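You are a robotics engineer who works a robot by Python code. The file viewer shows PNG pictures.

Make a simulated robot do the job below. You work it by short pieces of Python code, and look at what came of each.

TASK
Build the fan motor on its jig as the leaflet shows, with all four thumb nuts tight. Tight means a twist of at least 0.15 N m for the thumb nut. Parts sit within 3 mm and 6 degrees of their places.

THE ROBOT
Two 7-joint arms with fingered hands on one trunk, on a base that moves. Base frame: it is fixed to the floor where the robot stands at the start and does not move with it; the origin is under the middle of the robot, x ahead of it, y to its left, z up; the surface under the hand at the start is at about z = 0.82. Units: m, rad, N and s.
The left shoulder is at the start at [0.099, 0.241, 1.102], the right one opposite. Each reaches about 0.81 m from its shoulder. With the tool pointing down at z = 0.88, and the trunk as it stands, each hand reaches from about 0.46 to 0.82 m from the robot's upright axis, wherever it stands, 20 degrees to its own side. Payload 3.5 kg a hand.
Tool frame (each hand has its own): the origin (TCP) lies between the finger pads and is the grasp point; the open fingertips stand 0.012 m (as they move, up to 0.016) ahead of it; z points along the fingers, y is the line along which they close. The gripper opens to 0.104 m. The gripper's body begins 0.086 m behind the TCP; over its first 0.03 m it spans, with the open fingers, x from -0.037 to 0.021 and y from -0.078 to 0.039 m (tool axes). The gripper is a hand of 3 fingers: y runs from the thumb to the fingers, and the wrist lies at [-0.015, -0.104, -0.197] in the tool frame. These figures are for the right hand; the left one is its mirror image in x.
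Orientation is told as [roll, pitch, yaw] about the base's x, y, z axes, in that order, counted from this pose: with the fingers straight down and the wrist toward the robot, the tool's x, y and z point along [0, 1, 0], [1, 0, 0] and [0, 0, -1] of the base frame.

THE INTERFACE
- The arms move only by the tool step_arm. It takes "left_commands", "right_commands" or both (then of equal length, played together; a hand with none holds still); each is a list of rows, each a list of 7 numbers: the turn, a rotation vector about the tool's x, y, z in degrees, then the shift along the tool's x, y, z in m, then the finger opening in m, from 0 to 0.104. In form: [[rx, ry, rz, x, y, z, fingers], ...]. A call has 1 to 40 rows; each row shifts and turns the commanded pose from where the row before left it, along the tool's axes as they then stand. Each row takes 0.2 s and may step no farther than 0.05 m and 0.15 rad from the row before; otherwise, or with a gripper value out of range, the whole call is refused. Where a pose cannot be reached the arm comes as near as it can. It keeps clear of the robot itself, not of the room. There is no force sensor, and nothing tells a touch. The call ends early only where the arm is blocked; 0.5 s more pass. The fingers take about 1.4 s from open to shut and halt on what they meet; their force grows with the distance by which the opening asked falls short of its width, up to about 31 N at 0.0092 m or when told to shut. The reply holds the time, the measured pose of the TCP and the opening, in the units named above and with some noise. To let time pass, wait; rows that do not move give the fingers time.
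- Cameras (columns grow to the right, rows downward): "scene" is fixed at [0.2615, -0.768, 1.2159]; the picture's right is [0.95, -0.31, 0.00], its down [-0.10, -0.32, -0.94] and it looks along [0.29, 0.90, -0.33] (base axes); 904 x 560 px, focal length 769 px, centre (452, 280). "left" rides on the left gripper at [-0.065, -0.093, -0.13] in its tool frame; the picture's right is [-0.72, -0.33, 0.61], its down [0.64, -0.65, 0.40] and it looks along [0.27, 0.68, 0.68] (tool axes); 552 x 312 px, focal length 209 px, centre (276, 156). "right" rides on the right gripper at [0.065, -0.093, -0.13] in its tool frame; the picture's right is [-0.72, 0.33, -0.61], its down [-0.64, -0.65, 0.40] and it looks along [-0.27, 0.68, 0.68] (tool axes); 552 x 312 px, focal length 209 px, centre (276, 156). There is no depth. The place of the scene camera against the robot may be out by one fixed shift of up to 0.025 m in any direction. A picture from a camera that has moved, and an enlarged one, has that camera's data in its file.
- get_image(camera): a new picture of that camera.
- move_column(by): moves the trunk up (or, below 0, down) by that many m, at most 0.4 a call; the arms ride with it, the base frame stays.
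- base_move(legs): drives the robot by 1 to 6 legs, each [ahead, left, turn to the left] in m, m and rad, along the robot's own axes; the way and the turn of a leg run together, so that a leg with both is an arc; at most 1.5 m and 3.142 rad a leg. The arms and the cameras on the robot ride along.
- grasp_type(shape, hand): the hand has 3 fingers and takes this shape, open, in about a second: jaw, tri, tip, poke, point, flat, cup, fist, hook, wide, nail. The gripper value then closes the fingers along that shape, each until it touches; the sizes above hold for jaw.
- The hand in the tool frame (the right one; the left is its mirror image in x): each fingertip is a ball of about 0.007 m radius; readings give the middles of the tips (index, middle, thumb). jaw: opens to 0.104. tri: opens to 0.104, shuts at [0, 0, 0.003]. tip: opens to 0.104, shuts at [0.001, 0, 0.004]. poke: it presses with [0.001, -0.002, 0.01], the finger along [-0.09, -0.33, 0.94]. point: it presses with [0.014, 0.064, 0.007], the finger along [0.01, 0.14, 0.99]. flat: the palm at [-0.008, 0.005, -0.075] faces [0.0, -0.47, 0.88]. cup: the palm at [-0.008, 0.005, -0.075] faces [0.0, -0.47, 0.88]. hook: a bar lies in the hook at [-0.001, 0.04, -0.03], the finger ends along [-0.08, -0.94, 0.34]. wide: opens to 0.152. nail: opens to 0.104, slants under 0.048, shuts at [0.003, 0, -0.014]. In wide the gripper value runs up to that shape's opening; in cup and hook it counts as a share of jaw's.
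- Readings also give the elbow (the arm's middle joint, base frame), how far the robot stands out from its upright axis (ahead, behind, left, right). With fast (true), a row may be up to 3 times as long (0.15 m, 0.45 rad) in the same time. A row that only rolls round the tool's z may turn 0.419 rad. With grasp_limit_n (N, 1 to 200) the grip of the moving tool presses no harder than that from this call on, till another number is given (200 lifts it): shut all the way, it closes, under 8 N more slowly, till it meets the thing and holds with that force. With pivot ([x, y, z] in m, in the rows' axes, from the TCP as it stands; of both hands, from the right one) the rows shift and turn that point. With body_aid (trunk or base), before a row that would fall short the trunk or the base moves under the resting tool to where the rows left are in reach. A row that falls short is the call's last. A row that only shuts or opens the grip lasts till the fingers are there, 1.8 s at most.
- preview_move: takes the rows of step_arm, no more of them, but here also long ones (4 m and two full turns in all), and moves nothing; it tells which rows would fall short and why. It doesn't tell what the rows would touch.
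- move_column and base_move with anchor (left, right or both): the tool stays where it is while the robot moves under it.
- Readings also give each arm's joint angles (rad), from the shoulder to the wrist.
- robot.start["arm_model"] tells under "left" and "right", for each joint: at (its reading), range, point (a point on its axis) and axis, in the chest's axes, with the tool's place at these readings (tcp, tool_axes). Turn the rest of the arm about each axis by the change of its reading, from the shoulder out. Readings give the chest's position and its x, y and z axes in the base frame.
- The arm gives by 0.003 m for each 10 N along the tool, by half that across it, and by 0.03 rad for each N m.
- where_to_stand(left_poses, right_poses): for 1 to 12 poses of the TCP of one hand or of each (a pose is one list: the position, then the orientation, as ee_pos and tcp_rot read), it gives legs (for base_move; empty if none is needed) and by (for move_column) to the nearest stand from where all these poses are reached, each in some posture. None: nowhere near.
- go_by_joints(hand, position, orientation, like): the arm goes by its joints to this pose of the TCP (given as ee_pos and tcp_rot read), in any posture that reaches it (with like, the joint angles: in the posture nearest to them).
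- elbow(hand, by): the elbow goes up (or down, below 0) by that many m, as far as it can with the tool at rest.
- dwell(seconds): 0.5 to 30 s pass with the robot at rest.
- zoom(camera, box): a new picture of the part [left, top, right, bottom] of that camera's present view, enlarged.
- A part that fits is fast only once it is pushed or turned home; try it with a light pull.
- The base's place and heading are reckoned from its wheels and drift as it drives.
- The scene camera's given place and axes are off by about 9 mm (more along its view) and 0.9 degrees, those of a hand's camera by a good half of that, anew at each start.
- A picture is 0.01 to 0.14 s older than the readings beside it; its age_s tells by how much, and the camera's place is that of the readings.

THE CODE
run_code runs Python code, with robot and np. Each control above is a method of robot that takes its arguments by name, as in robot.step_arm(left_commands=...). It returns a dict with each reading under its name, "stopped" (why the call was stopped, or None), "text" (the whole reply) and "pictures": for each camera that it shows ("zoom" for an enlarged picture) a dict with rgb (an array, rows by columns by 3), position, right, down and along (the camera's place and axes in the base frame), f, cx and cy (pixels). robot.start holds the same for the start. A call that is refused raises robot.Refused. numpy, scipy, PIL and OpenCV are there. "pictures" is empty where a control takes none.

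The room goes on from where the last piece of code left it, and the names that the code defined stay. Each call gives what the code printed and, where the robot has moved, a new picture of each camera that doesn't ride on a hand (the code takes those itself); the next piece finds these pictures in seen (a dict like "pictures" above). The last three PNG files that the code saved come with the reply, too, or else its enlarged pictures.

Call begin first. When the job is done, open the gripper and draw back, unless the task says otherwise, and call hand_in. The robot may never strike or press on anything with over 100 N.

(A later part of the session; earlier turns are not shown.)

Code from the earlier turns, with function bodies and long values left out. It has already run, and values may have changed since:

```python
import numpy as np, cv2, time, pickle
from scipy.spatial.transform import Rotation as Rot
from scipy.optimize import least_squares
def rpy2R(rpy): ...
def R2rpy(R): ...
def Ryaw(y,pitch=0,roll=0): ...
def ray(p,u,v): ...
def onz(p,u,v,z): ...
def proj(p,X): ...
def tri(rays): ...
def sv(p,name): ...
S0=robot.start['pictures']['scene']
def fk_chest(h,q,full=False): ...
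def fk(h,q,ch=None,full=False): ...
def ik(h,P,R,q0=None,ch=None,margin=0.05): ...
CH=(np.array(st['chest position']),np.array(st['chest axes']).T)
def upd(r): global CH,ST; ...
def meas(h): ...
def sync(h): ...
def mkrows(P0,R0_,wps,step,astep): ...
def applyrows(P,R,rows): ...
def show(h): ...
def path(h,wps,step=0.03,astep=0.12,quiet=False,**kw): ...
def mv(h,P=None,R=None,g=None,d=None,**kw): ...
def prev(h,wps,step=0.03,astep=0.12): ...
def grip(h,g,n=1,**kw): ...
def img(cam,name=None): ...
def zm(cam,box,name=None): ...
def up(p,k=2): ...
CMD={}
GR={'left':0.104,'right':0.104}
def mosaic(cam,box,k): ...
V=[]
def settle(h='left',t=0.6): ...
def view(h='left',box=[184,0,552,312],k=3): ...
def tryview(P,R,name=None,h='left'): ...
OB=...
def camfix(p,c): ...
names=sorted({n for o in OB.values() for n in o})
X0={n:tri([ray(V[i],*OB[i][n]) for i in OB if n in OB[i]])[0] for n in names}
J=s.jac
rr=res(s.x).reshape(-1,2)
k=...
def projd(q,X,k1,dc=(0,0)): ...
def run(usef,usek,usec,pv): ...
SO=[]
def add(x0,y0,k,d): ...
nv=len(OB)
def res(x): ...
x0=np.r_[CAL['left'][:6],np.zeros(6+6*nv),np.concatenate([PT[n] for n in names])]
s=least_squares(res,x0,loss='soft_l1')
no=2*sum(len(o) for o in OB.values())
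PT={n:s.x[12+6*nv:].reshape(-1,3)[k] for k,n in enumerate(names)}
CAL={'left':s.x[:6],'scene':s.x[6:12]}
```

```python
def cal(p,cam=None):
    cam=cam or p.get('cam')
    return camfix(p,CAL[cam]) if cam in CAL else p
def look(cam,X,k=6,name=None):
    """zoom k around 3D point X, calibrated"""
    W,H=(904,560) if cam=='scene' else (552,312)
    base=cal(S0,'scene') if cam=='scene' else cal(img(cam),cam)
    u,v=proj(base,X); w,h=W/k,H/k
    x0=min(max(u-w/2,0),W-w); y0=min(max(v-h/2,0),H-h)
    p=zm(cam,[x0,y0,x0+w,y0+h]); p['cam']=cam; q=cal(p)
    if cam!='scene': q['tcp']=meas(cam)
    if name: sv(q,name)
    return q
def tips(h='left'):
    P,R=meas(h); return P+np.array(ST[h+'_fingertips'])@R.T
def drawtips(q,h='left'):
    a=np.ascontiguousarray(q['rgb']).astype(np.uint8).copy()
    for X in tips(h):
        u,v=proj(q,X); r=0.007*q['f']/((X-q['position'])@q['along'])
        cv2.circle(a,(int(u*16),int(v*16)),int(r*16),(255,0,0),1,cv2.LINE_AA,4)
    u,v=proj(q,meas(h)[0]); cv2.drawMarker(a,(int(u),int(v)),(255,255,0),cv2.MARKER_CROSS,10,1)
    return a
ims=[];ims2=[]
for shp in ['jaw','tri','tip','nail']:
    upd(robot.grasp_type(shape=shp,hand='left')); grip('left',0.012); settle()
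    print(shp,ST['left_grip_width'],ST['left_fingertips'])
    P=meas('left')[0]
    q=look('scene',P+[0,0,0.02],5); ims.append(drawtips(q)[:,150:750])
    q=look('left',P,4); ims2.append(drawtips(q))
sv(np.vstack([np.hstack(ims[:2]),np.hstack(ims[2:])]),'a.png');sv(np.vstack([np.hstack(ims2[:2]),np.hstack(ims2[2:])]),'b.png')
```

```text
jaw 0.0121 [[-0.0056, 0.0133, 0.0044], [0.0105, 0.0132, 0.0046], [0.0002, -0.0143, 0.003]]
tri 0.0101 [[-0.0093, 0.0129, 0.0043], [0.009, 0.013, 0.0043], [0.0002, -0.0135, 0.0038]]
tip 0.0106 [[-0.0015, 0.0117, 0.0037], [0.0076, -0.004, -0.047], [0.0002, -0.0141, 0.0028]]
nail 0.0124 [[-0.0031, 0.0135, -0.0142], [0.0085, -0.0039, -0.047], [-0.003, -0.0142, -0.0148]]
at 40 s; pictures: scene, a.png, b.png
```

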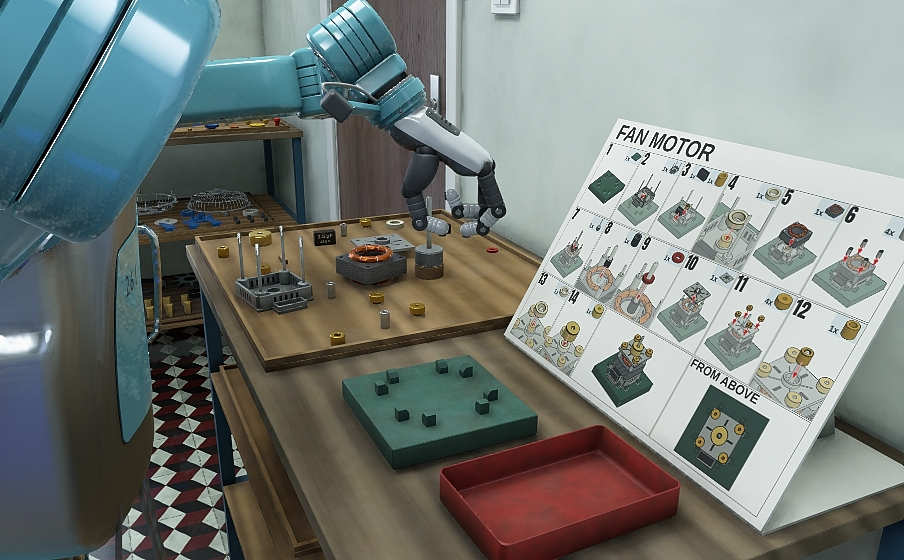

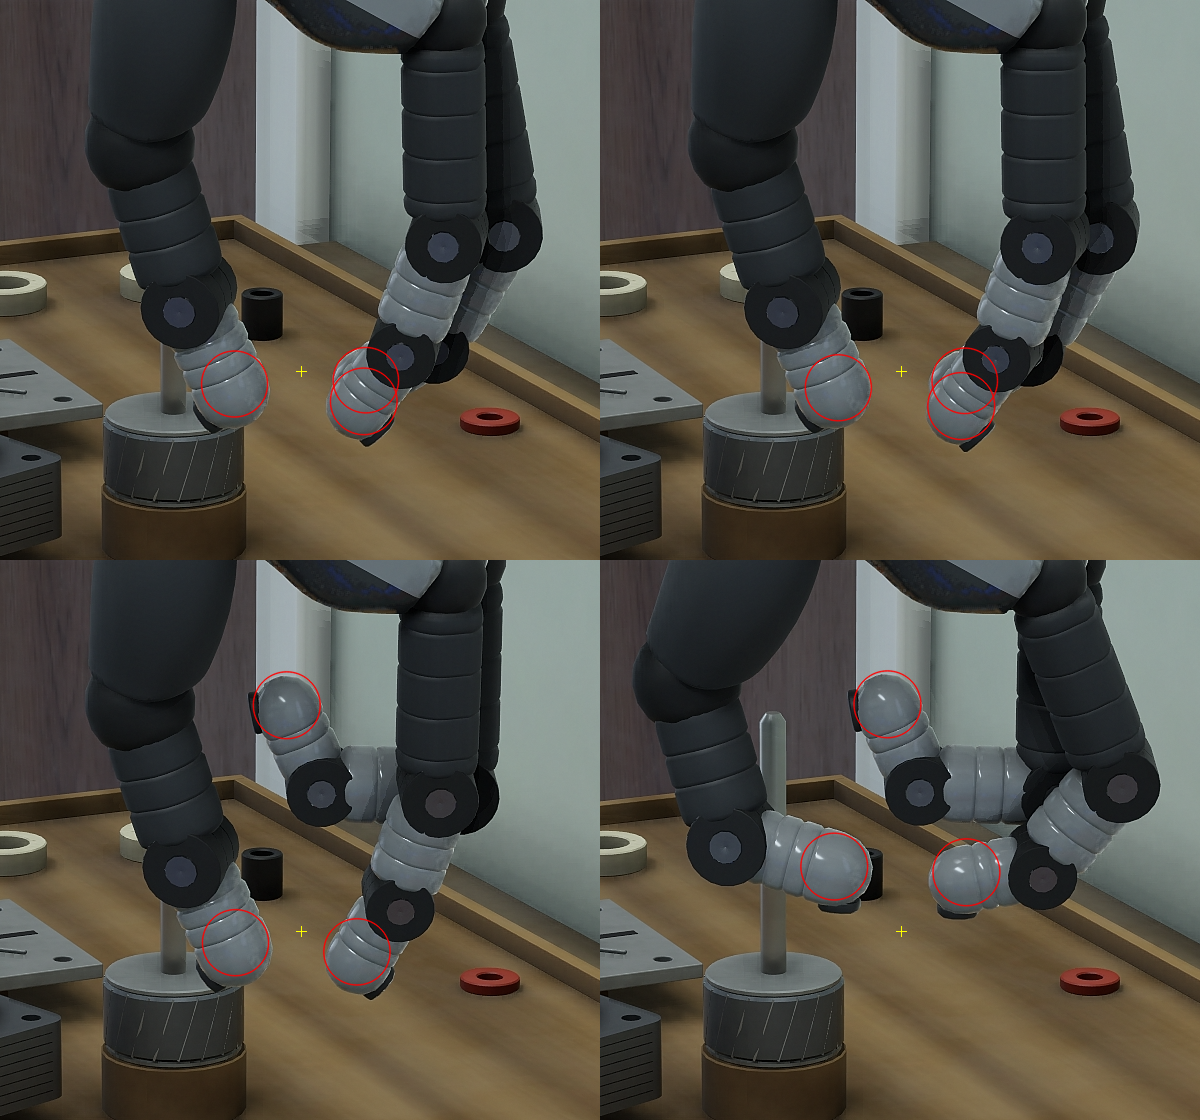

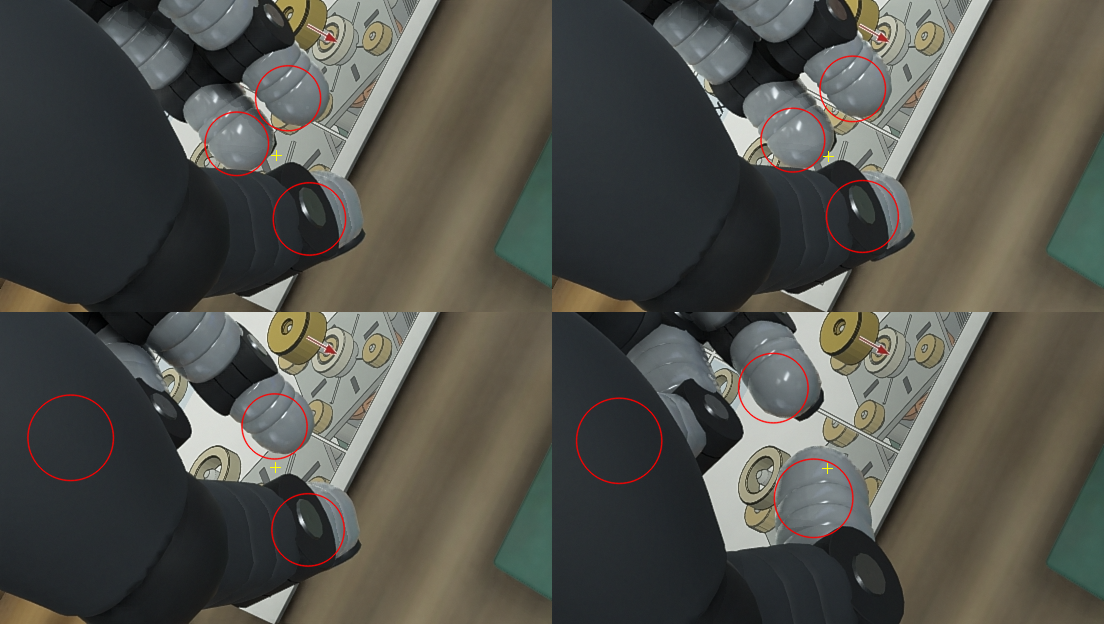

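```python
def ortho(q,c,z,half=0.06,res=0.0002,ang=0,grid=0.01):
    """top view: picture right = frame -y, picture up = frame +x (frame turned by ang deg about c)"""
    n=int(2*half/res); a=np.radians(ang); ex=np.array([np.cos(a),np.sin(a)]); ey=np.array([-np.sin(a),np.cos(a)])
    s=(np.arange(n)+.5)*res-half
    XY=np.array(c[:2])+(-s[:,None,None])*ex+(-s[None,:,None])*ey
    X=np.dstack([XY,np.full((n,n),z)]); uv=proj(q,X).astype(np.float32)-0.5
    o=cv2.remap(np.asarray(q['rgb']).astype(np.uint8),uv[...,0],uv[...,1],cv2.INTER_CUBIC)
    if grid:
        g=o.copy()
        for k in np.arange(-int(half/grid),int(half/grid)+1):
            i=int(round((k*grid+half)/res)); col=(255,255,0) if k==0 else (0,255,255)
            cv2.line(g,(i,0),(i,n),col,1); cv2.line(g,(0,i),(n,i),col,1)
        o=cv2.addWeighted(o,0.7,g,0.3,0)
    return o
Wv=s.x[12:12+6*nv].reshape(-1,6)
VC=[camfix(cal(V[i]),Wv[i]) for i in range(nv)]
JC=np.mean([PT['j%d'%i] for i in (1,2,3,4)],0); HC=np.mean([PT['st%d'%i] for i in (1,2,3,4)],0); print(JC,HC)
sv(ortho(VC[8],JC,0.8413,0.09,0.0002,7.9),'a.png')
sv(np.hstack([ortho(VC[6],HC,0.849,0.07,0.0002,18.7),ortho(VC[6],HC,0.837,0.07,0.0002,18.7)]),'b.png')
def P6(p,y): return [*p,0,0,np.radians(y)]
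print(robot.where_to_stand(left_poses=[P6((*HC[:2],0.846),18.7),P6((*HC[:2],0.93),18.7),P6((*JC[:2],0.86),-82.1),P6((*JC[:2],0.93),-82.1)])['text'])
```

```text
[ 0.4368 -0.1153  0.8414] [0.3075 0.2516 0.9188]
legs: [[0.0, -0.225, 0.0]]
by: 0.0
at 40 s; pictures: scene, a.png, b.png
```

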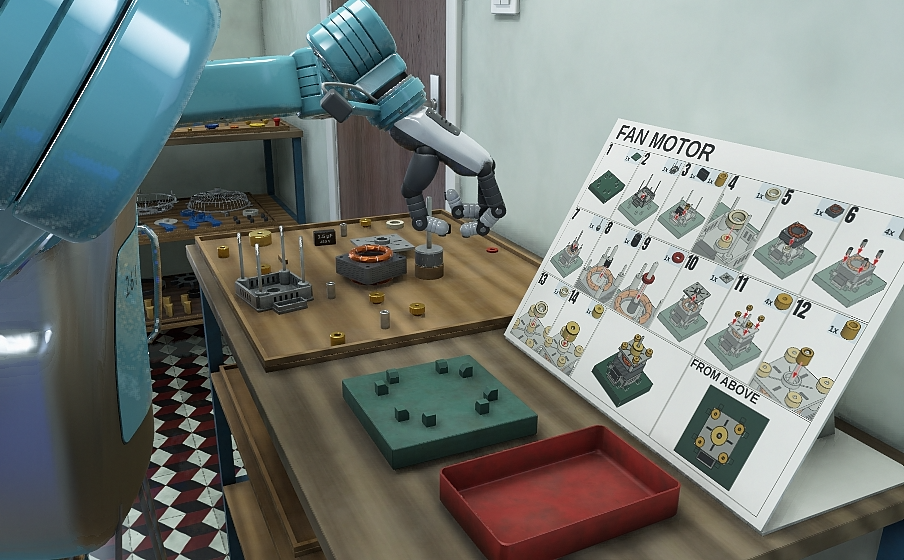

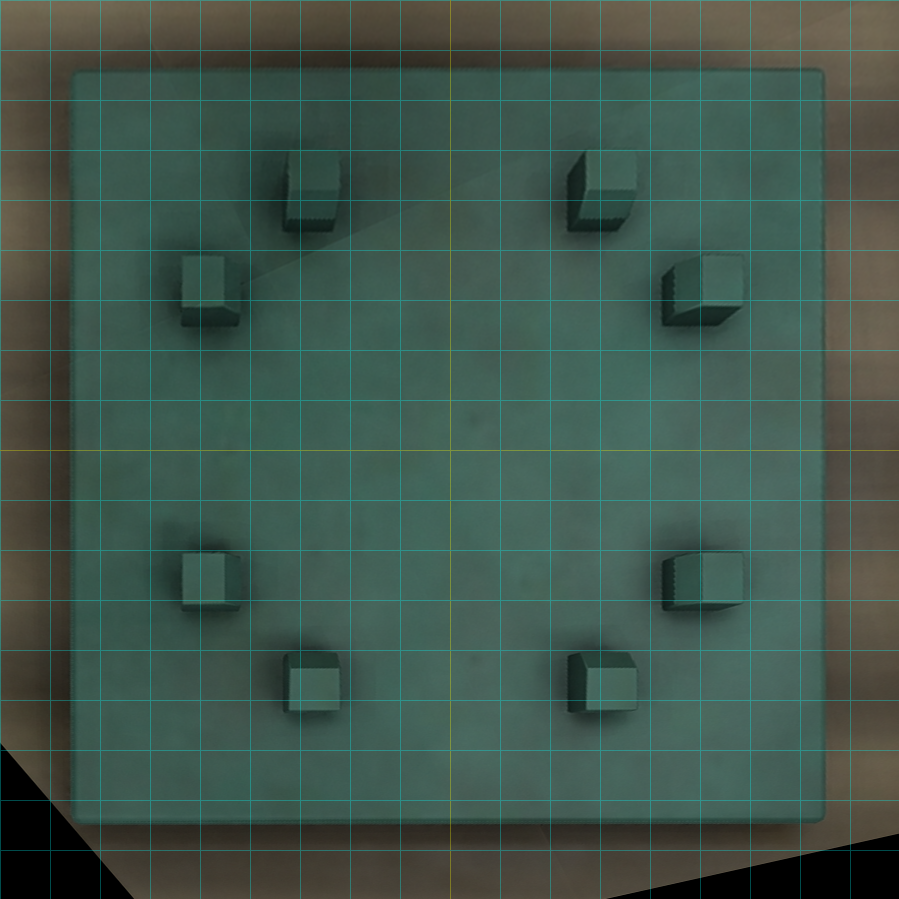

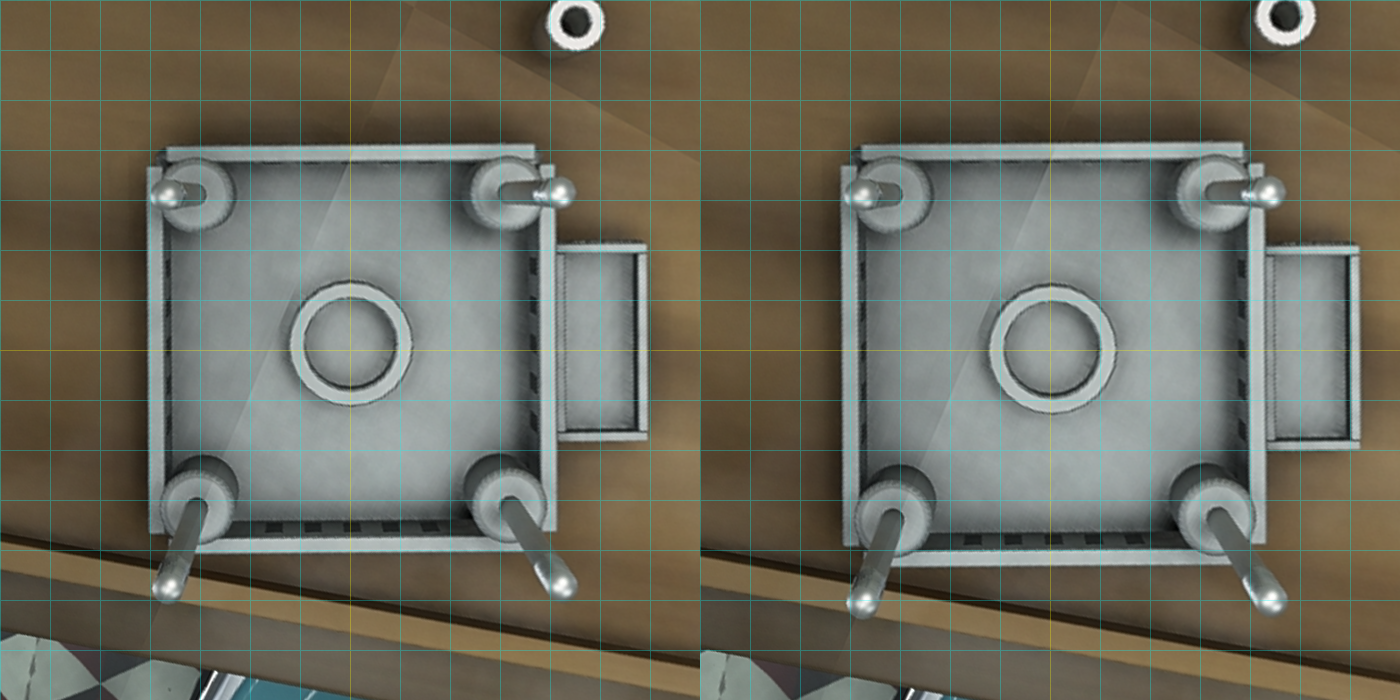

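```python
def side(q,c,half=0.03,z0=0.81,z1=0.87,res=0.0001,grid=0.005,n_dir=None):
    """rectify picture onto the vertical plane through c, facing the camera; x = lateral"""
    d=np.array(c[:2])-q['position'][:2] if n_dir is None else np.array(n_dir,float); d/=np.linalg.norm(d); lat=np.array([d[1],-d[0]])
    nx=int(round(2*half/res)); nz=int(round((z1-z0)/res))
    sx=(np.arange(nx)+.5)*res-half; sz=z1-(np.arange(nz)+.5)*res
    X=np.zeros((nz,nx,3)); X[...,:2]=np.array(c[:2])+sx[None,:,None]*lat; X[...,2]=sz[:,None]
    uv=proj(q,X).astype(np.float32)-0.5
    o=cv2.remap(np.asarray(q['rgb']).astype(np.uint8),uv[...,0],uv[...,1],cv2.INTER_CUBIC)
    if grid:
        g=o.copy()
        for k in np.arange(-int(half/grid),int(half/grid)+1):
            i=int(round((k*grid+half)/res)); cv2.line(g,(i,0),(i,nz),(255,255,0) if k==0 else (0,255,255),1)
        zs=np.arange(np.ceil(z0/grid-1e-6)*grid,z1,grid)
        for z in zs:
            i=int(round((z1-z)/res)); cv2.line(g,(0,i),(nx,i),(0,255,255),1)
        o=cv2.addWeighted(o,0.72,g,0.28,0)
        for z in zs:
            if abs(z/0.01-round(z/0.01))<1e-3: cv2.putText(o,'%.0f'%(z*1000),(2,int(round((z1-z)/res))+4),cv2.FONT_HERSHEY_SIMPLEX,0.4,(255,255,255),1,cv2.LINE_AA)
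    return o
q=look('scene',HC-[0,0,0.045],5)
a=np.radians(18.7); ex=np.array([np.cos(a),np.sin(a),0]); ey=np.array([-np.sin(a),np.cos(a),0])
sv(side(q,HC-0.041*ey,0.06,0.815,0.865,0.0001,n_dir=ey[:2]),'a.png')
q2=look('scene',PT['sp2'],5); q3=look('scene',PT['nB'],6)
sv(np.hstack([side(q2,PT['sp2'],0.015,0.815,0.855,0.00008),side(q3,PT['nB'],0.015,0.815,0.855,0.00008),side(q2,PT['b2'],0.015,0.815,0.855,0.00008)]),'b.png')
# tray rim corner near robot/jig
print(tri([ray(VC[5],485,76),ray(VC[6],677,159),ray(VC[7],980,663)]))
```

```text
(array([0.2793, 0.034 , 0.8333]), [np.float64(0.000743181932744306), np.float64(0.0006583230719574624), np.float64(0.0003532892550760729)])
at 40 s; pictures: a.png, b.png
```

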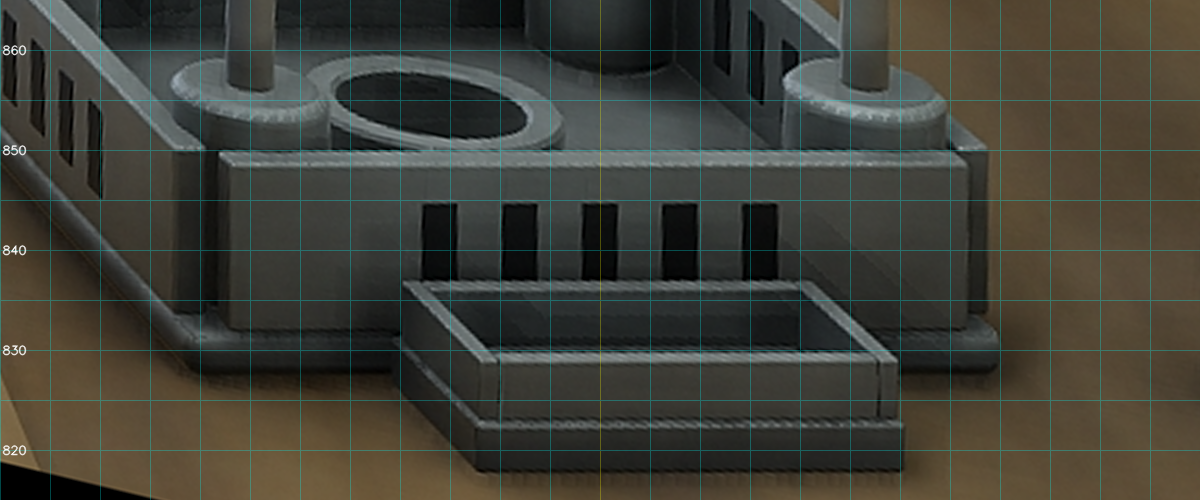

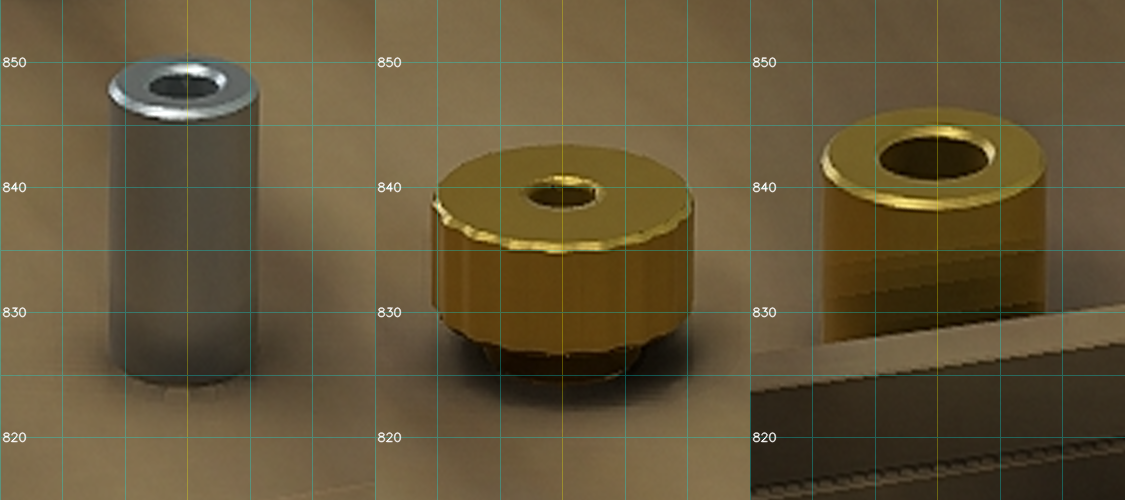

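```python
def reach(P,yaws,shift=(0,0,0),h='left',q0=None):
    s=''
    ch=(CH[0]+np.array(shift),CH[1])
    for y in yaws:
        q,e=ik(h,np.array(P),Ryaw(y),q0=q0 or [1.6,1.0,-1.0,1.9,1.5,-1.6,0.5],ch=ch,margin=0.08)
        s+=(' %4d'%y if e<0.001 else '    .')
    return s
ys=list(range(-140,101,20))
for sh in [(0,0,0),(-0.08,0,0),(-0.12,0,0)]:
    print(sh)
    for n,P in dict(h=(*HC[:2],.846),hhi=(*HC[:2],.90),j=(*JC[:2],.86),jhi=(*JC[:2],1.0),b1=PT['b1'],b2=PT['b2'],nC=PT['nC'],red=PT['red'],f2=PT['f2'],sp4=PT['sp4'],blk=PT['blk']).items(): print('%5s'%n,reach(P,ys,sh))
upd(robot.grasp_type(shape='jaw',hand='left')); GR['left']=0.104
mv('left',(0.46,0.2,1.03),Ryaw(-40))
mv('left',(0.28,0.55,1.03),Ryaw(-100,10))
p=img('left'); sv(up(p),'a.png')
```

```text
(0, 0, 0)
    h  -140 -120 -100    .    .    .    .    .    .    .    .    .    .
  hhi  -140 -120 -100    .    .    .    .    .    .    .    .    .    .
    j  -140 -120 -100  -80  -60  -40  -20    0   20    .    .    .    .
  jhi  -140 -120 -100  -80  -60  -40  -20    0   20    .    .    .    .
   b1  -140 -120 -100  -80  -60  -40  -20    .    .    .    .    .    .
   b2  -140 -120 -100  -80    .    .    .    .   20   40    .    .    .
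   nC  -140 -120 -100  -80  -60    .    .    .    .    .    .    .    .
  red     .    .    .    .    .  -40  -20    0   20   40   60   80  100
   f2     .    .    .    .    .    .  -20    0   20   40   60   80  100
  sp4     .    .    .  -80  -60  -40  -20    0   20   40   60   80    .
  blk     .    .    .    .    .  -40  -20    0   20   40   60   80  100
(-0.08, 0, 0)
    h  -140 -120 -100  -80  -60    .    .    .    .    .    .    .    .
  hhi  -140 -120 -100  -80  -60    .    .    .    .    .    .    .    .
    j     . -120 -100  -80  -60  -40  -20    0   20    .    .    .    .
  jhi     . -120 -100  -80  -60  -40  -20    0   20    .    .    .    .
   b1  -140 -120 -100  -80  -60  -40  -20    0    .    .    .    .  100
   b2  -140 -120 -100  -80  -60  -40  -20    0   20   40   60    .    .
   nC  -140 -120 -100  -80  -60  -40  -20    .    .    .    .   80    .
  red     .    .    .    .    .    .    .    0   20   40    .    .    .
   f2     .    .    .    .    .    .    .    .   20   40   60    .    .
  sp4     .    .    .    .    .    .  -20    0   20    .    .    .    .
  blk     .    .    .    .    .    .    .    0   20   40   60    .    .
(-0.12, 0, 0)
    h  -140 -120 -100  -80  -60  -40    .    .    .    .   60   80    .
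  hhi  -140 -120 -100  -80  -60  -40    .    .    .    .   60   80    .
    j     .    . -100  -80  -60  -40  -20    0   20    .    .    .    .
  jhi     .    . -100  -80  -60  -40  -20    0   20    .    .    .    .
   b1  -140 -120 -100  -80  -60  -40  -20    0   20    .    .   80  100
   b2  -140 -120 -100  -80  -60  -40  -20    0   20   40   60   80  100
   nC  -140 -120 -100  -80  -60  -40  -20    0    .    .   60   80  100
  red     .    .    .    .    .    .    .    .    .    .    .    .    .
   f2     .    .    .    .    .    .    .    .    .    .    .    .    .
  sp4     .    .    .    .    .    .    .    .    .    .    .    .    .
  blk     .    .    .    .    .    .    .    .    .    .    .    .    .
l p [0.4598 0.2007 1.0293] rpy [ -0.1  -0.2 -40.2] w 0.099 err mm [-0.2  0.7 -0.7] deg [-0.24 -0.1  -0.16] t 43.3
l p [0.279  0.5485 1.0297] rpy [   0.     9.6 -100. ] w 0.099 err mm [-1.  -1.5 -0.3] deg [-0.37  0.06  0.02] t 46.6
at 47 s; pictures: scene, a.png
```

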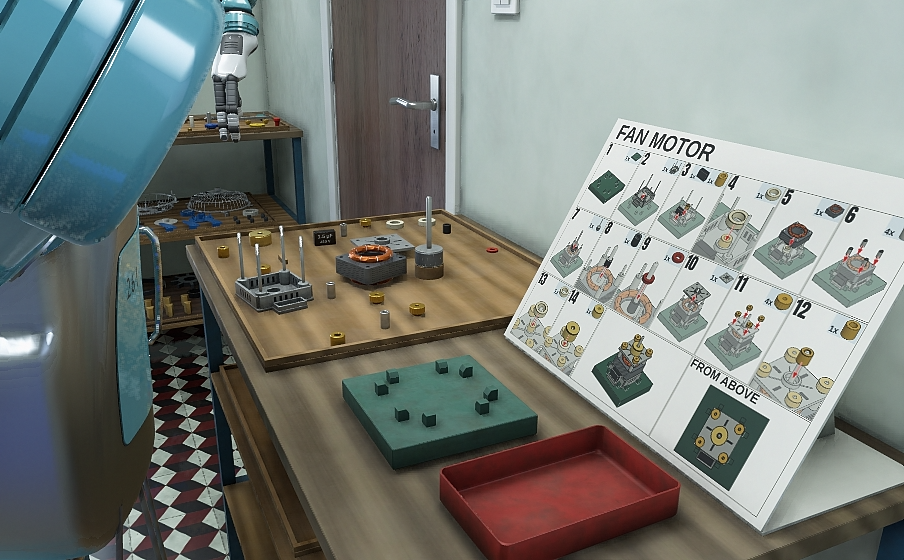

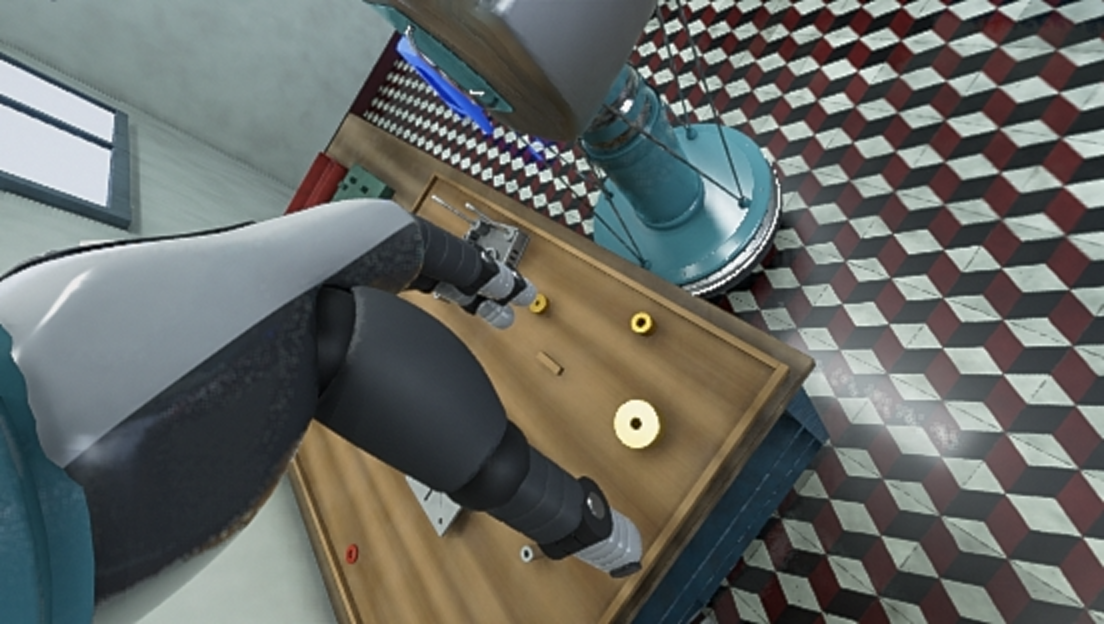

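```python
ys=[-100,-82,-60,-40,-20,0,18.7,40]
for sh in [(-0.14,-0.08,0),(-0.16,-0.08,0),(-0.18,-0.10,0)]:
    print(sh)
    for n,P in dict(h=(*HC[:2],.846),hhi=(*HC[:2],.90),hhi2=(*HC[:2],.96),j=(*JC[:2],.86),jhi=(*JC[:2],0.93)).items(): print('%5s'%n,reach(P,ys,sh))
mv('left',(0.45,0.40,1.03),Ryaw(-10)); print(ST['left_grip_width'],ST['left_fingertips'])
r=upd(robot.base_move(legs=[[-0.16,-0.08,0]])); print(r['text']); sync('left'); sync('right')
```

```text
(-0.14, -0.08, 0)
    h  -100  -82  -60  -40  -20    0   18   40
  hhi  -100  -82  -60  -40  -20    0    .   40
 hhi2  -100  -82  -60  -40  -20    0   18   40
    j  -100  -82  -60  -40  -20    0   18   40
  jhi  -100  -82  -60  -40  -20    0   18   40
(-0.16, -0.08, 0)
    h  -100  -82  -60  -40  -20    0   18   40
  hhi  -100  -82  -60  -40  -20    0   18   40
 hhi2  -100  -82  -60  -40  -20    0   18   40
    j  -100  -82  -60  -40  -20    0   18   40
  jhi  -100  -82  -60  -40  -20    0   18   40
(-0.18, -0.1, 0)
    h  -100  -82  -60  -40  -20    0   18   40
  hhi  -100  -82  -60  -40  -20    0   18   40
 hhi2  -100  -82  -60  -40  -20    0   18   40
    j  -100  -82  -60  -40  -20    0   18   40
  jhi  -100  -82  -60  -40  -20    0   18   40
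l p [0.4499 0.4016 1.0291] rpy [ 0.2  0.  -9.9] w 0.099 err mm [-0.1  1.6 -0.9] deg [ 0.17 -0.03  0.09] t 49.9
0.099 [[-0.0061, 0.0596, 0.0028], [0.0108, 0.0597, 0.0036], [0.0, -0.0595, 0.0027]]
clock: 51.8
left_ee_pos: [0.2929, 0.3196, 1.0291]
left_tcp_rot: [0.003, 0.0, -0.175]
left_grip_width: 0.099
left_shape: jaw
left_fingertips: [[-0.0061, 0.0596, 0.0028], [0.0108, 0.0597, 0.0036], [0.0, -0.0595, 0.0027]]
left_joint angles: [0.864, 1.67, -0.239, 2.096, 1.634, -1.265, 0.349]
left_elbow: [-0.0507, 0.4632, 1.1358]
right_ee_pos: [0.3245, -0.4425, 1.2482]
right_tcp_rot: [0.005, -0.347, -0.172]
right_grip_width: 0.1036
right_shape: jaw
right_fingertips: [[0.0064, 0.0579, 0.0034], [-0.0101, 0.0587, 0.0037], [-0.001, -0.0588, 0.0019]]
right_joint angles: [2.539, 1.183, -1.33, 1.906, -1.759, 1.707, -2.346]
right_elbow: [0.0395, -0.5911, 1.2025]
trunk travel left (down, up): [-0.199, 0.555]
robot x, y, heading: [-0.1586, -0.0787, 0.002]
stands out: [0.549, 0.24, 0.608, 0.578]
chest position: [-0.0784, -0.0813, 1.1054]
chest axes: [[0.975, 0.0009, -0.2223], [-0.001, 1.0, -0.0001], [0.2223, 0.0004, 0.975]]
at 52 s; pictures: scene
```

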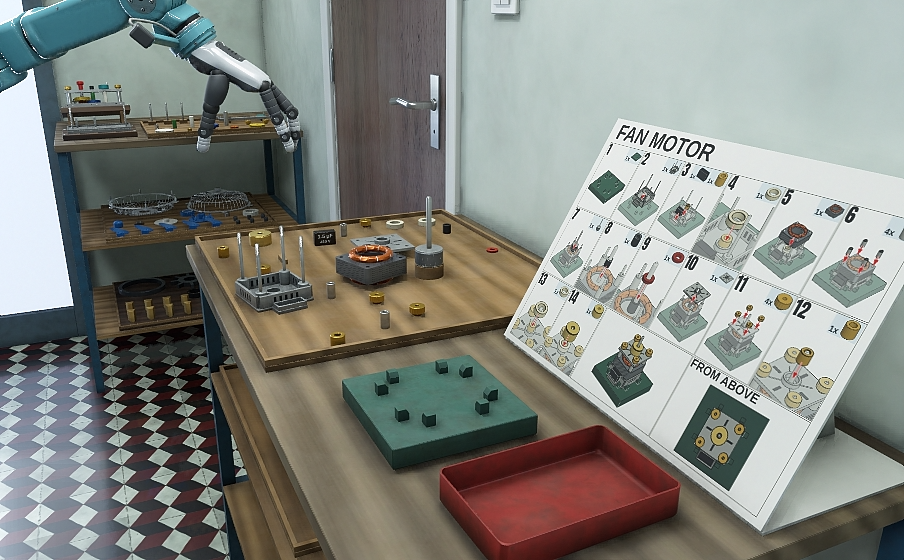

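```python
def servo(h,P=None,R=None,tol=0.0004,n=4,quiet=True,step=0.03):
    """bring the measured pose to P,R by correcting the commanded pose"""
    P=np.array(P,float); R=CMD[h][1] if R is None else (Ryaw(R) if np.isscalar(R) else R)
    off=OFF.get(h,np.zeros(3))
    mv(h,P+off,R,quiet=True,step=step); settle(h,0.5)
    for i in range(n):
        e=P-meas(h)[0]
        if np.abs(e).max()<tol: break
        if np.abs(e).max()>0.008: print('big err',e); break
        mv(h,d=e*0.8,quiet=True); settle(h,0.5)
    p=meas(h)[0]; print(h[0],'at',p,'rpy',np.round(np.degrees(ST[h+'_tcp_rot']),1),'res',np.round((p-P)*1000,1),'cmd-off',np.round((CMD[h][0]-P)*1000,1),'w',ST[h+'_grip_width'],'n',i)
OFF={}
def mark(a,q,X,col=(255,0,0),sz=12):
    for x in np.atleast_2d(X):
        u,v=proj(q,x); cv2.drawMarker(a,(int(round(u-.5)),int(round(v-.5))),col,cv2.MARKER_CROSS,sz,1)
    return a
prev('left',[((*HC[:2],0.97),18.7),((*HC[:2],0.846),18.7)])
servo('left',(*HC[:2],0.97),18.7)
print(ST['left_joint angles'])
m=cal(mosaic('left',[184,104,552,312],3)); a=drawtips(m); mark(a,m,[PT['st%d'%i] for i in (1,2,3,4)]+[PT['sp1'],PT['nA'],PT['sC'],PT['sD']]); sv(a,'a.png')
q=look('scene',HC+[0,0,0.03],4); sv(drawtips(q),'b.png')
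```

```text
10 every row is in reach
left fingertips at the last pose, as now bent (base frame): [[0.364, 0.265, 0.844], [0.359, 0.281, 0.843], [0.251, 0.233, 0.845]]
l at [0.3073 0.2519 0.9708] rpy [ 0.1 -0.1 18.9] res [-0.2  0.3  0.8] cmd-off [ 1.1 -0.2 -0.6] w 0.099 n 3
[1.103, 1.169, -0.501, 2.339, 1.014, -1.84, 1.133]
at 58 s; pictures: scene, a.png, b.png
```

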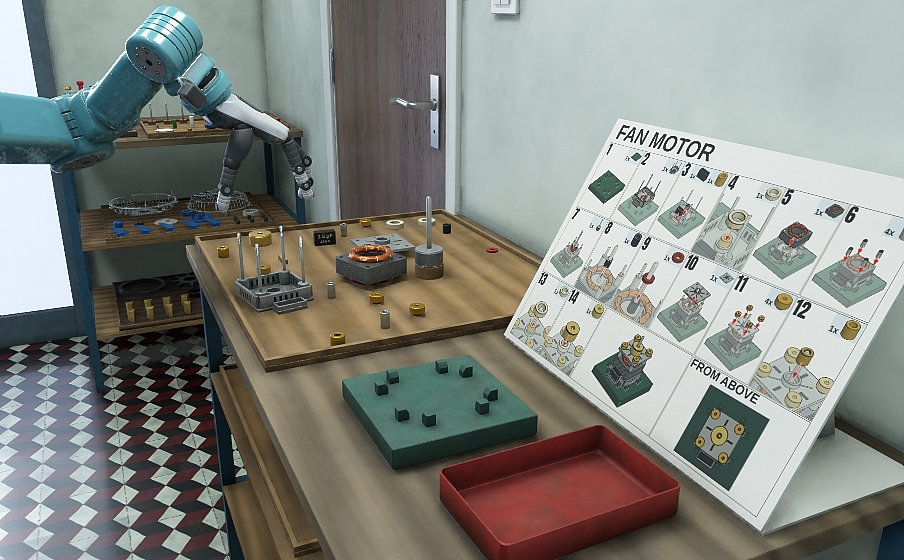

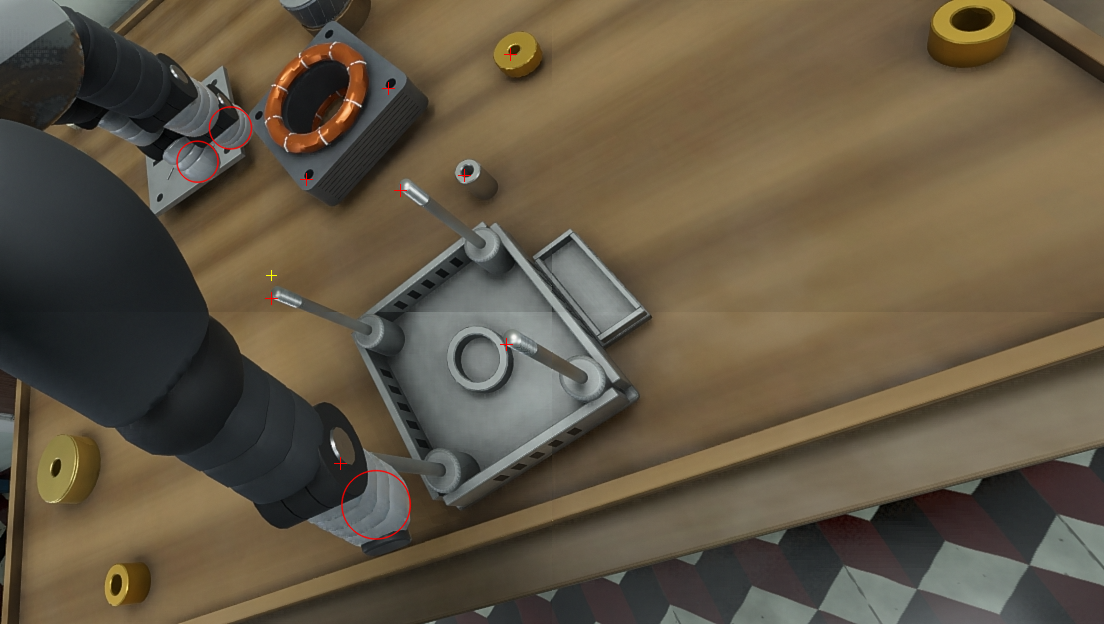

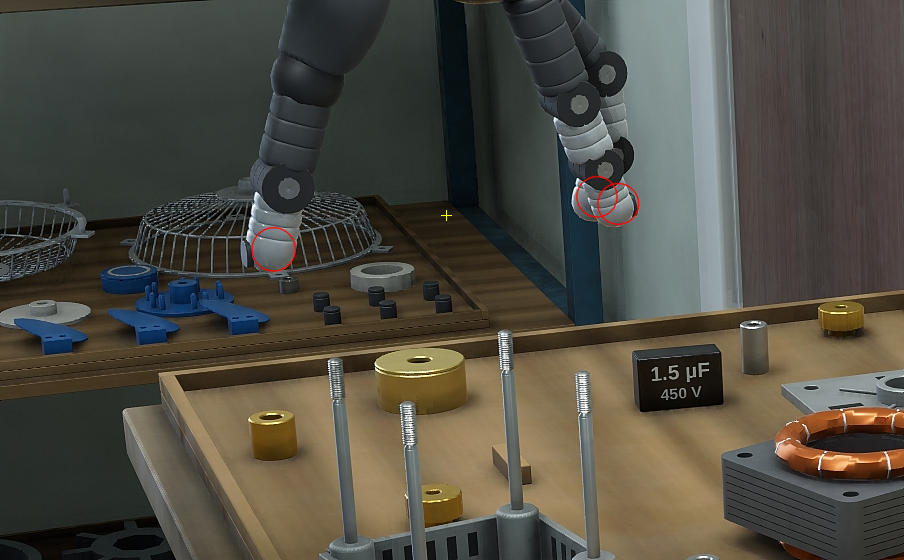

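```python
def reloc(q,obs,zfree=False):
    """offset d so that things lie at PT+d in the frame of this picture"""
    def f(d):
        dd=np.r_[d[:2],d[2] if zfree else 0]
        return np.r_[np.concatenate([proj(q,(PT[n] if isinstance(n,str) else np.array(n))+dd)-np.array(uv)-0.5 for n,uv in obs.items()]),d[2]*1e-3]
    s=least_squares(f,np.zeros(3)); print('reloc mm',np.round(s.x*1000,2),'res',np.round(s.fun[:-1],1)); return s.x
ob=dict(st2=(406,184),st3=(276,292),st1=(512,339),sp1=(468,171),nA=(514,49),sC=(309,175),sD=(391,83),b2=(972,19),cap=(56,467),b1=(117,584))
d=reloc(m,ob); reloc(m,ob,True)
grip('left',0.097); print(ST['left_grip_width'],ST['left_fingertips'])
tgt=HC+d
a_=np.radians(18.7); toolx=np.array([-np.sin(a_),np.cos(a_),0])
tgt=tgt-0.002*toolx
servo('left',(*tgt[:2],0.885),18.7)
print(ST['left_joint angles'],ST['left_elbow'])
m=cal(mosaic('left',[184,104,552,312],3)); a=drawtips(m); mark(a,m,[PT['st%d'%i]+d for i in (1,2,3,4)]+[PT['sp1']+d]); sv(a,'a.png')
q=look('scene',HC+[0,0,-0.01],4); sv(drawtips(q),'b.png')
```

```text
reloc mm [ 1.22 -2.39  0.  ] res [-0.2  0.6 -0.1  0.7  0.7 -1.9 -0.2 -0.2 -0.3  0.3  0.6  0.1  0.3  1.  -1.9 -1.9  1.6  2.8  2.1  2.1]
reloc mm [ 1.11 -2.45  0.34] res [-0.4  0.5 -0.5  0.7  0.6 -1.8 -0.3 -0.4 -0.4  0.1  0.3  0.   0.1  0.8 -1.3 -2.3  1.1  2.9  1.6  2.4]
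0.0961 [[-0.0056, 0.0567, 0.0032], [0.011, 0.0574, 0.0044], [-0.0002, -0.0576, 0.0018]]
l at [0.309  0.2462 0.8859] rpy [ 0.1 -0.1 18.9] res [-0.4 -1.1  0.9] cmd-off [ 0.5 -0.5  0.1] w 0.0962 n 3
[0.85, 1.204, -0.585, 2.368, 0.787, -1.63, 1.21] [0.034, 0.4355, 1.0166]
at 63 s; pictures: scene, a.png, b.png
```

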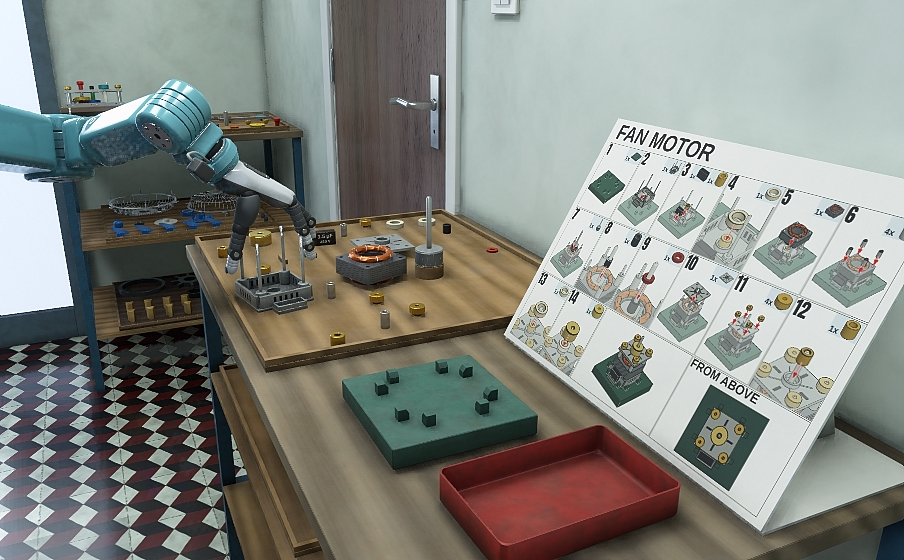

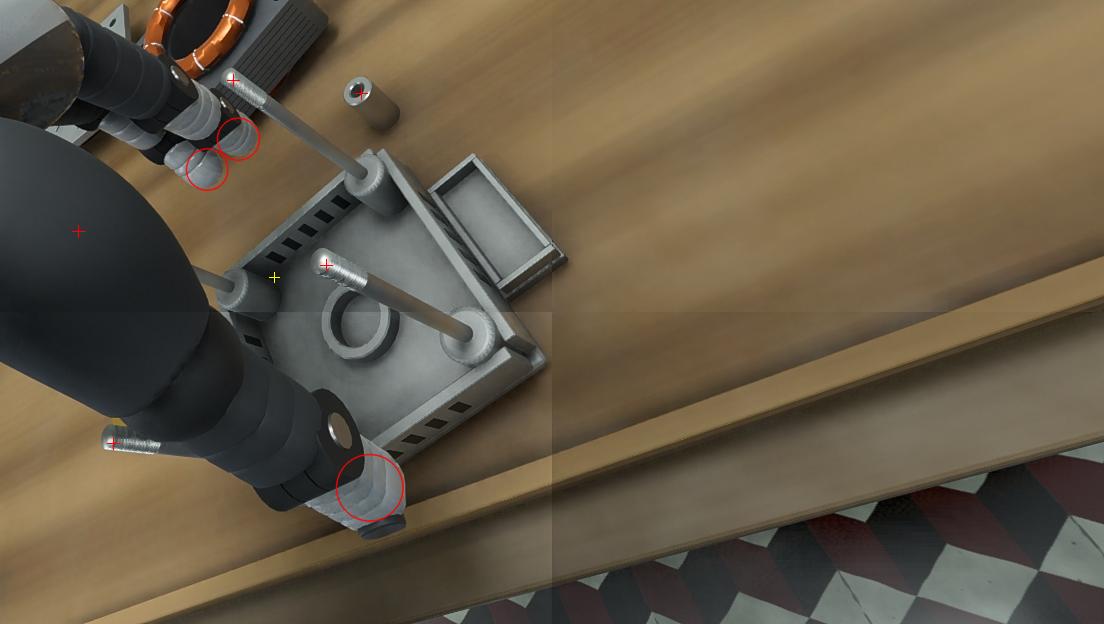

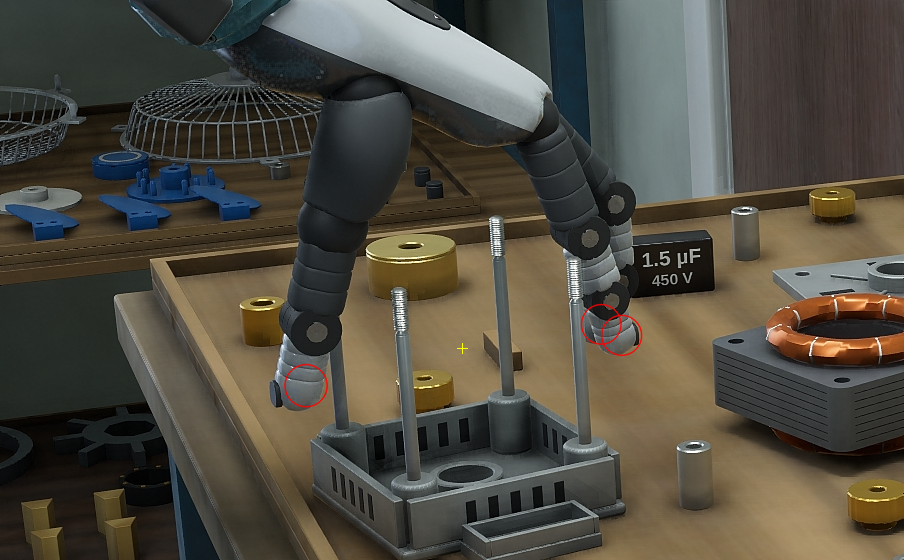

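```python
for z in (0.865,0.855,0.8475,0.845):
    P=CMD['left'][0].copy(); P[2]=z; mv('left',P,step=0.006); 
settle(); show('left')
m=cal(mosaic('left',[184,52,368,260],3)); a=drawtips(m); mark(a,m,[PT['st%d'%i]+d for i in (1,2,3,4)]+[PT['sp1']+d]); sv(a,'a.png')
q=look('scene',HC+[0,0,-0.04],5); sv(mark(drawtips(q),q,[PT['st%d'%i] for i in (1,2,3,4)]),'b.png')
```

```text
l p [0.3073 0.2463 0.8656] rpy [ 0.1 -0.1 18.9] w 0.0962 err mm [-2.6 -0.5  0.6] deg [ 0.09 -0.09  0.15] t 64.5
l p [0.3085 0.2464 0.8564] rpy [ 0.  -0.1 18.9] w 0.0962 err mm [-1.4 -0.4  1.4] deg [ 0.04 -0.11  0.15] t 65.3
l p [0.3076 0.2469 0.8477] rpy [ 0.1 -0.1 18.9] w 0.0962 err mm [-2.3  0.1  0.2] deg [ 0.09 -0.09  0.15] t 66.0
l p [0.3083 0.2471 0.8463] rpy [ 0.1 -0.1 18.9] w 0.0962 err mm [-1.6  0.3  1.3] deg [ 0.09 -0.09  0.15] t 66.5
l p [0.3082 0.247  0.8463] rpy [ 0.1 -0.1 18.9] w 0.0962 err mm [-1.7  0.2  1.3] deg [ 0.09 -0.09  0.15] t 67.1
at 67 s; pictures: scene, a.png, b.png
```

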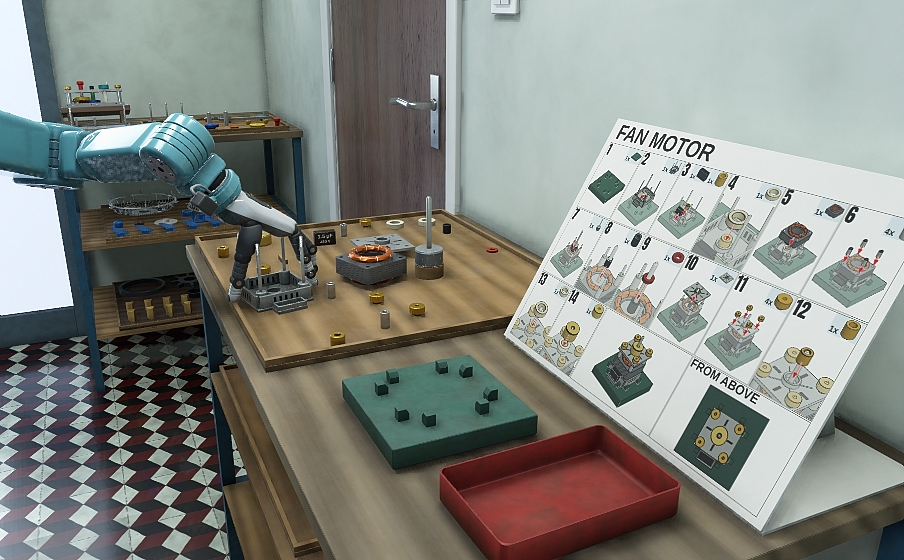

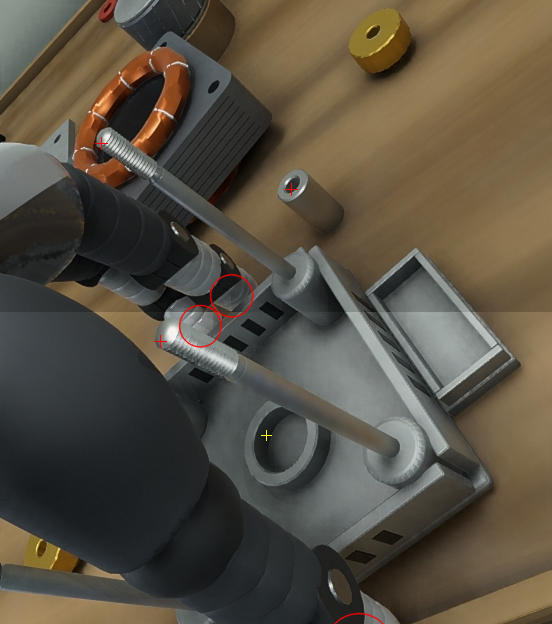

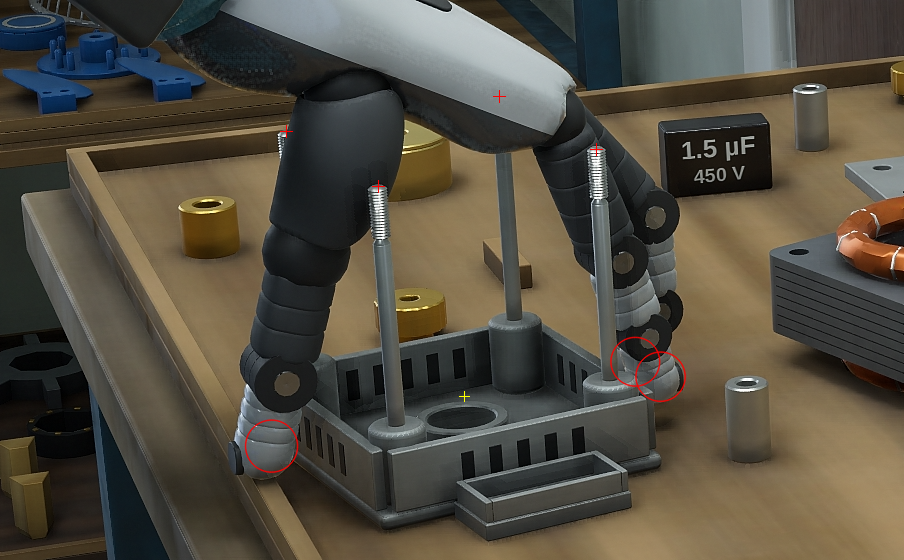

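```python
r=grip('left',0.0,grasp_limit_n=22); settle(); show('left'); print(ST['left_fingertips'])
q=look('scene',HC+[0,0,-0.04],5); sv(mark(drawtips(q),q,[PT['st%d'%i] for i in (1,2,3,4)]),'a.png')
mv('left',d=[0,0,0.03],step=0.006); settle(); show('left'); print(ST['left_fingertips'])
q=look('scene',HC+[0,0,-0.02],5); sv(mark(drawtips(q),q,[PT['st%d'%i]+[0,0,0.03] for i in (1,2,3,4)]),'b.png')
```

```text
l p [0.3081 0.2469 0.8463] rpy [ 0.   0.  18.9] w 0.0748 err mm [-1.8  0.1  1.3] deg [-0.   -0.    0.15] t 69.4
[[-0.0063, 0.0448, 0.0038], [0.0112, 0.0455, 0.0044], [0.0005, -0.0449, 0.0035]]
l p [0.3079 0.2483 0.8745] rpy [ 0.1 -0.1 18.9] w 0.0748 err mm [-2.   1.5 -0.5] deg [ 0.09 -0.09  0.15] t 70.7
l p [0.3079 0.2484 0.8744] rpy [ 0.1 -0.1 18.9] w 0.0748 err mm [-2.   1.6 -0.6] deg [ 0.09 -0.09  0.15] t 71.3
[[-0.0063, 0.0448, 0.0038], [0.0112, 0.0455, 0.0044], [0.0005, -0.0449, 0.0035]]
at 71 s; pictures: scene, a.png, b.png
```

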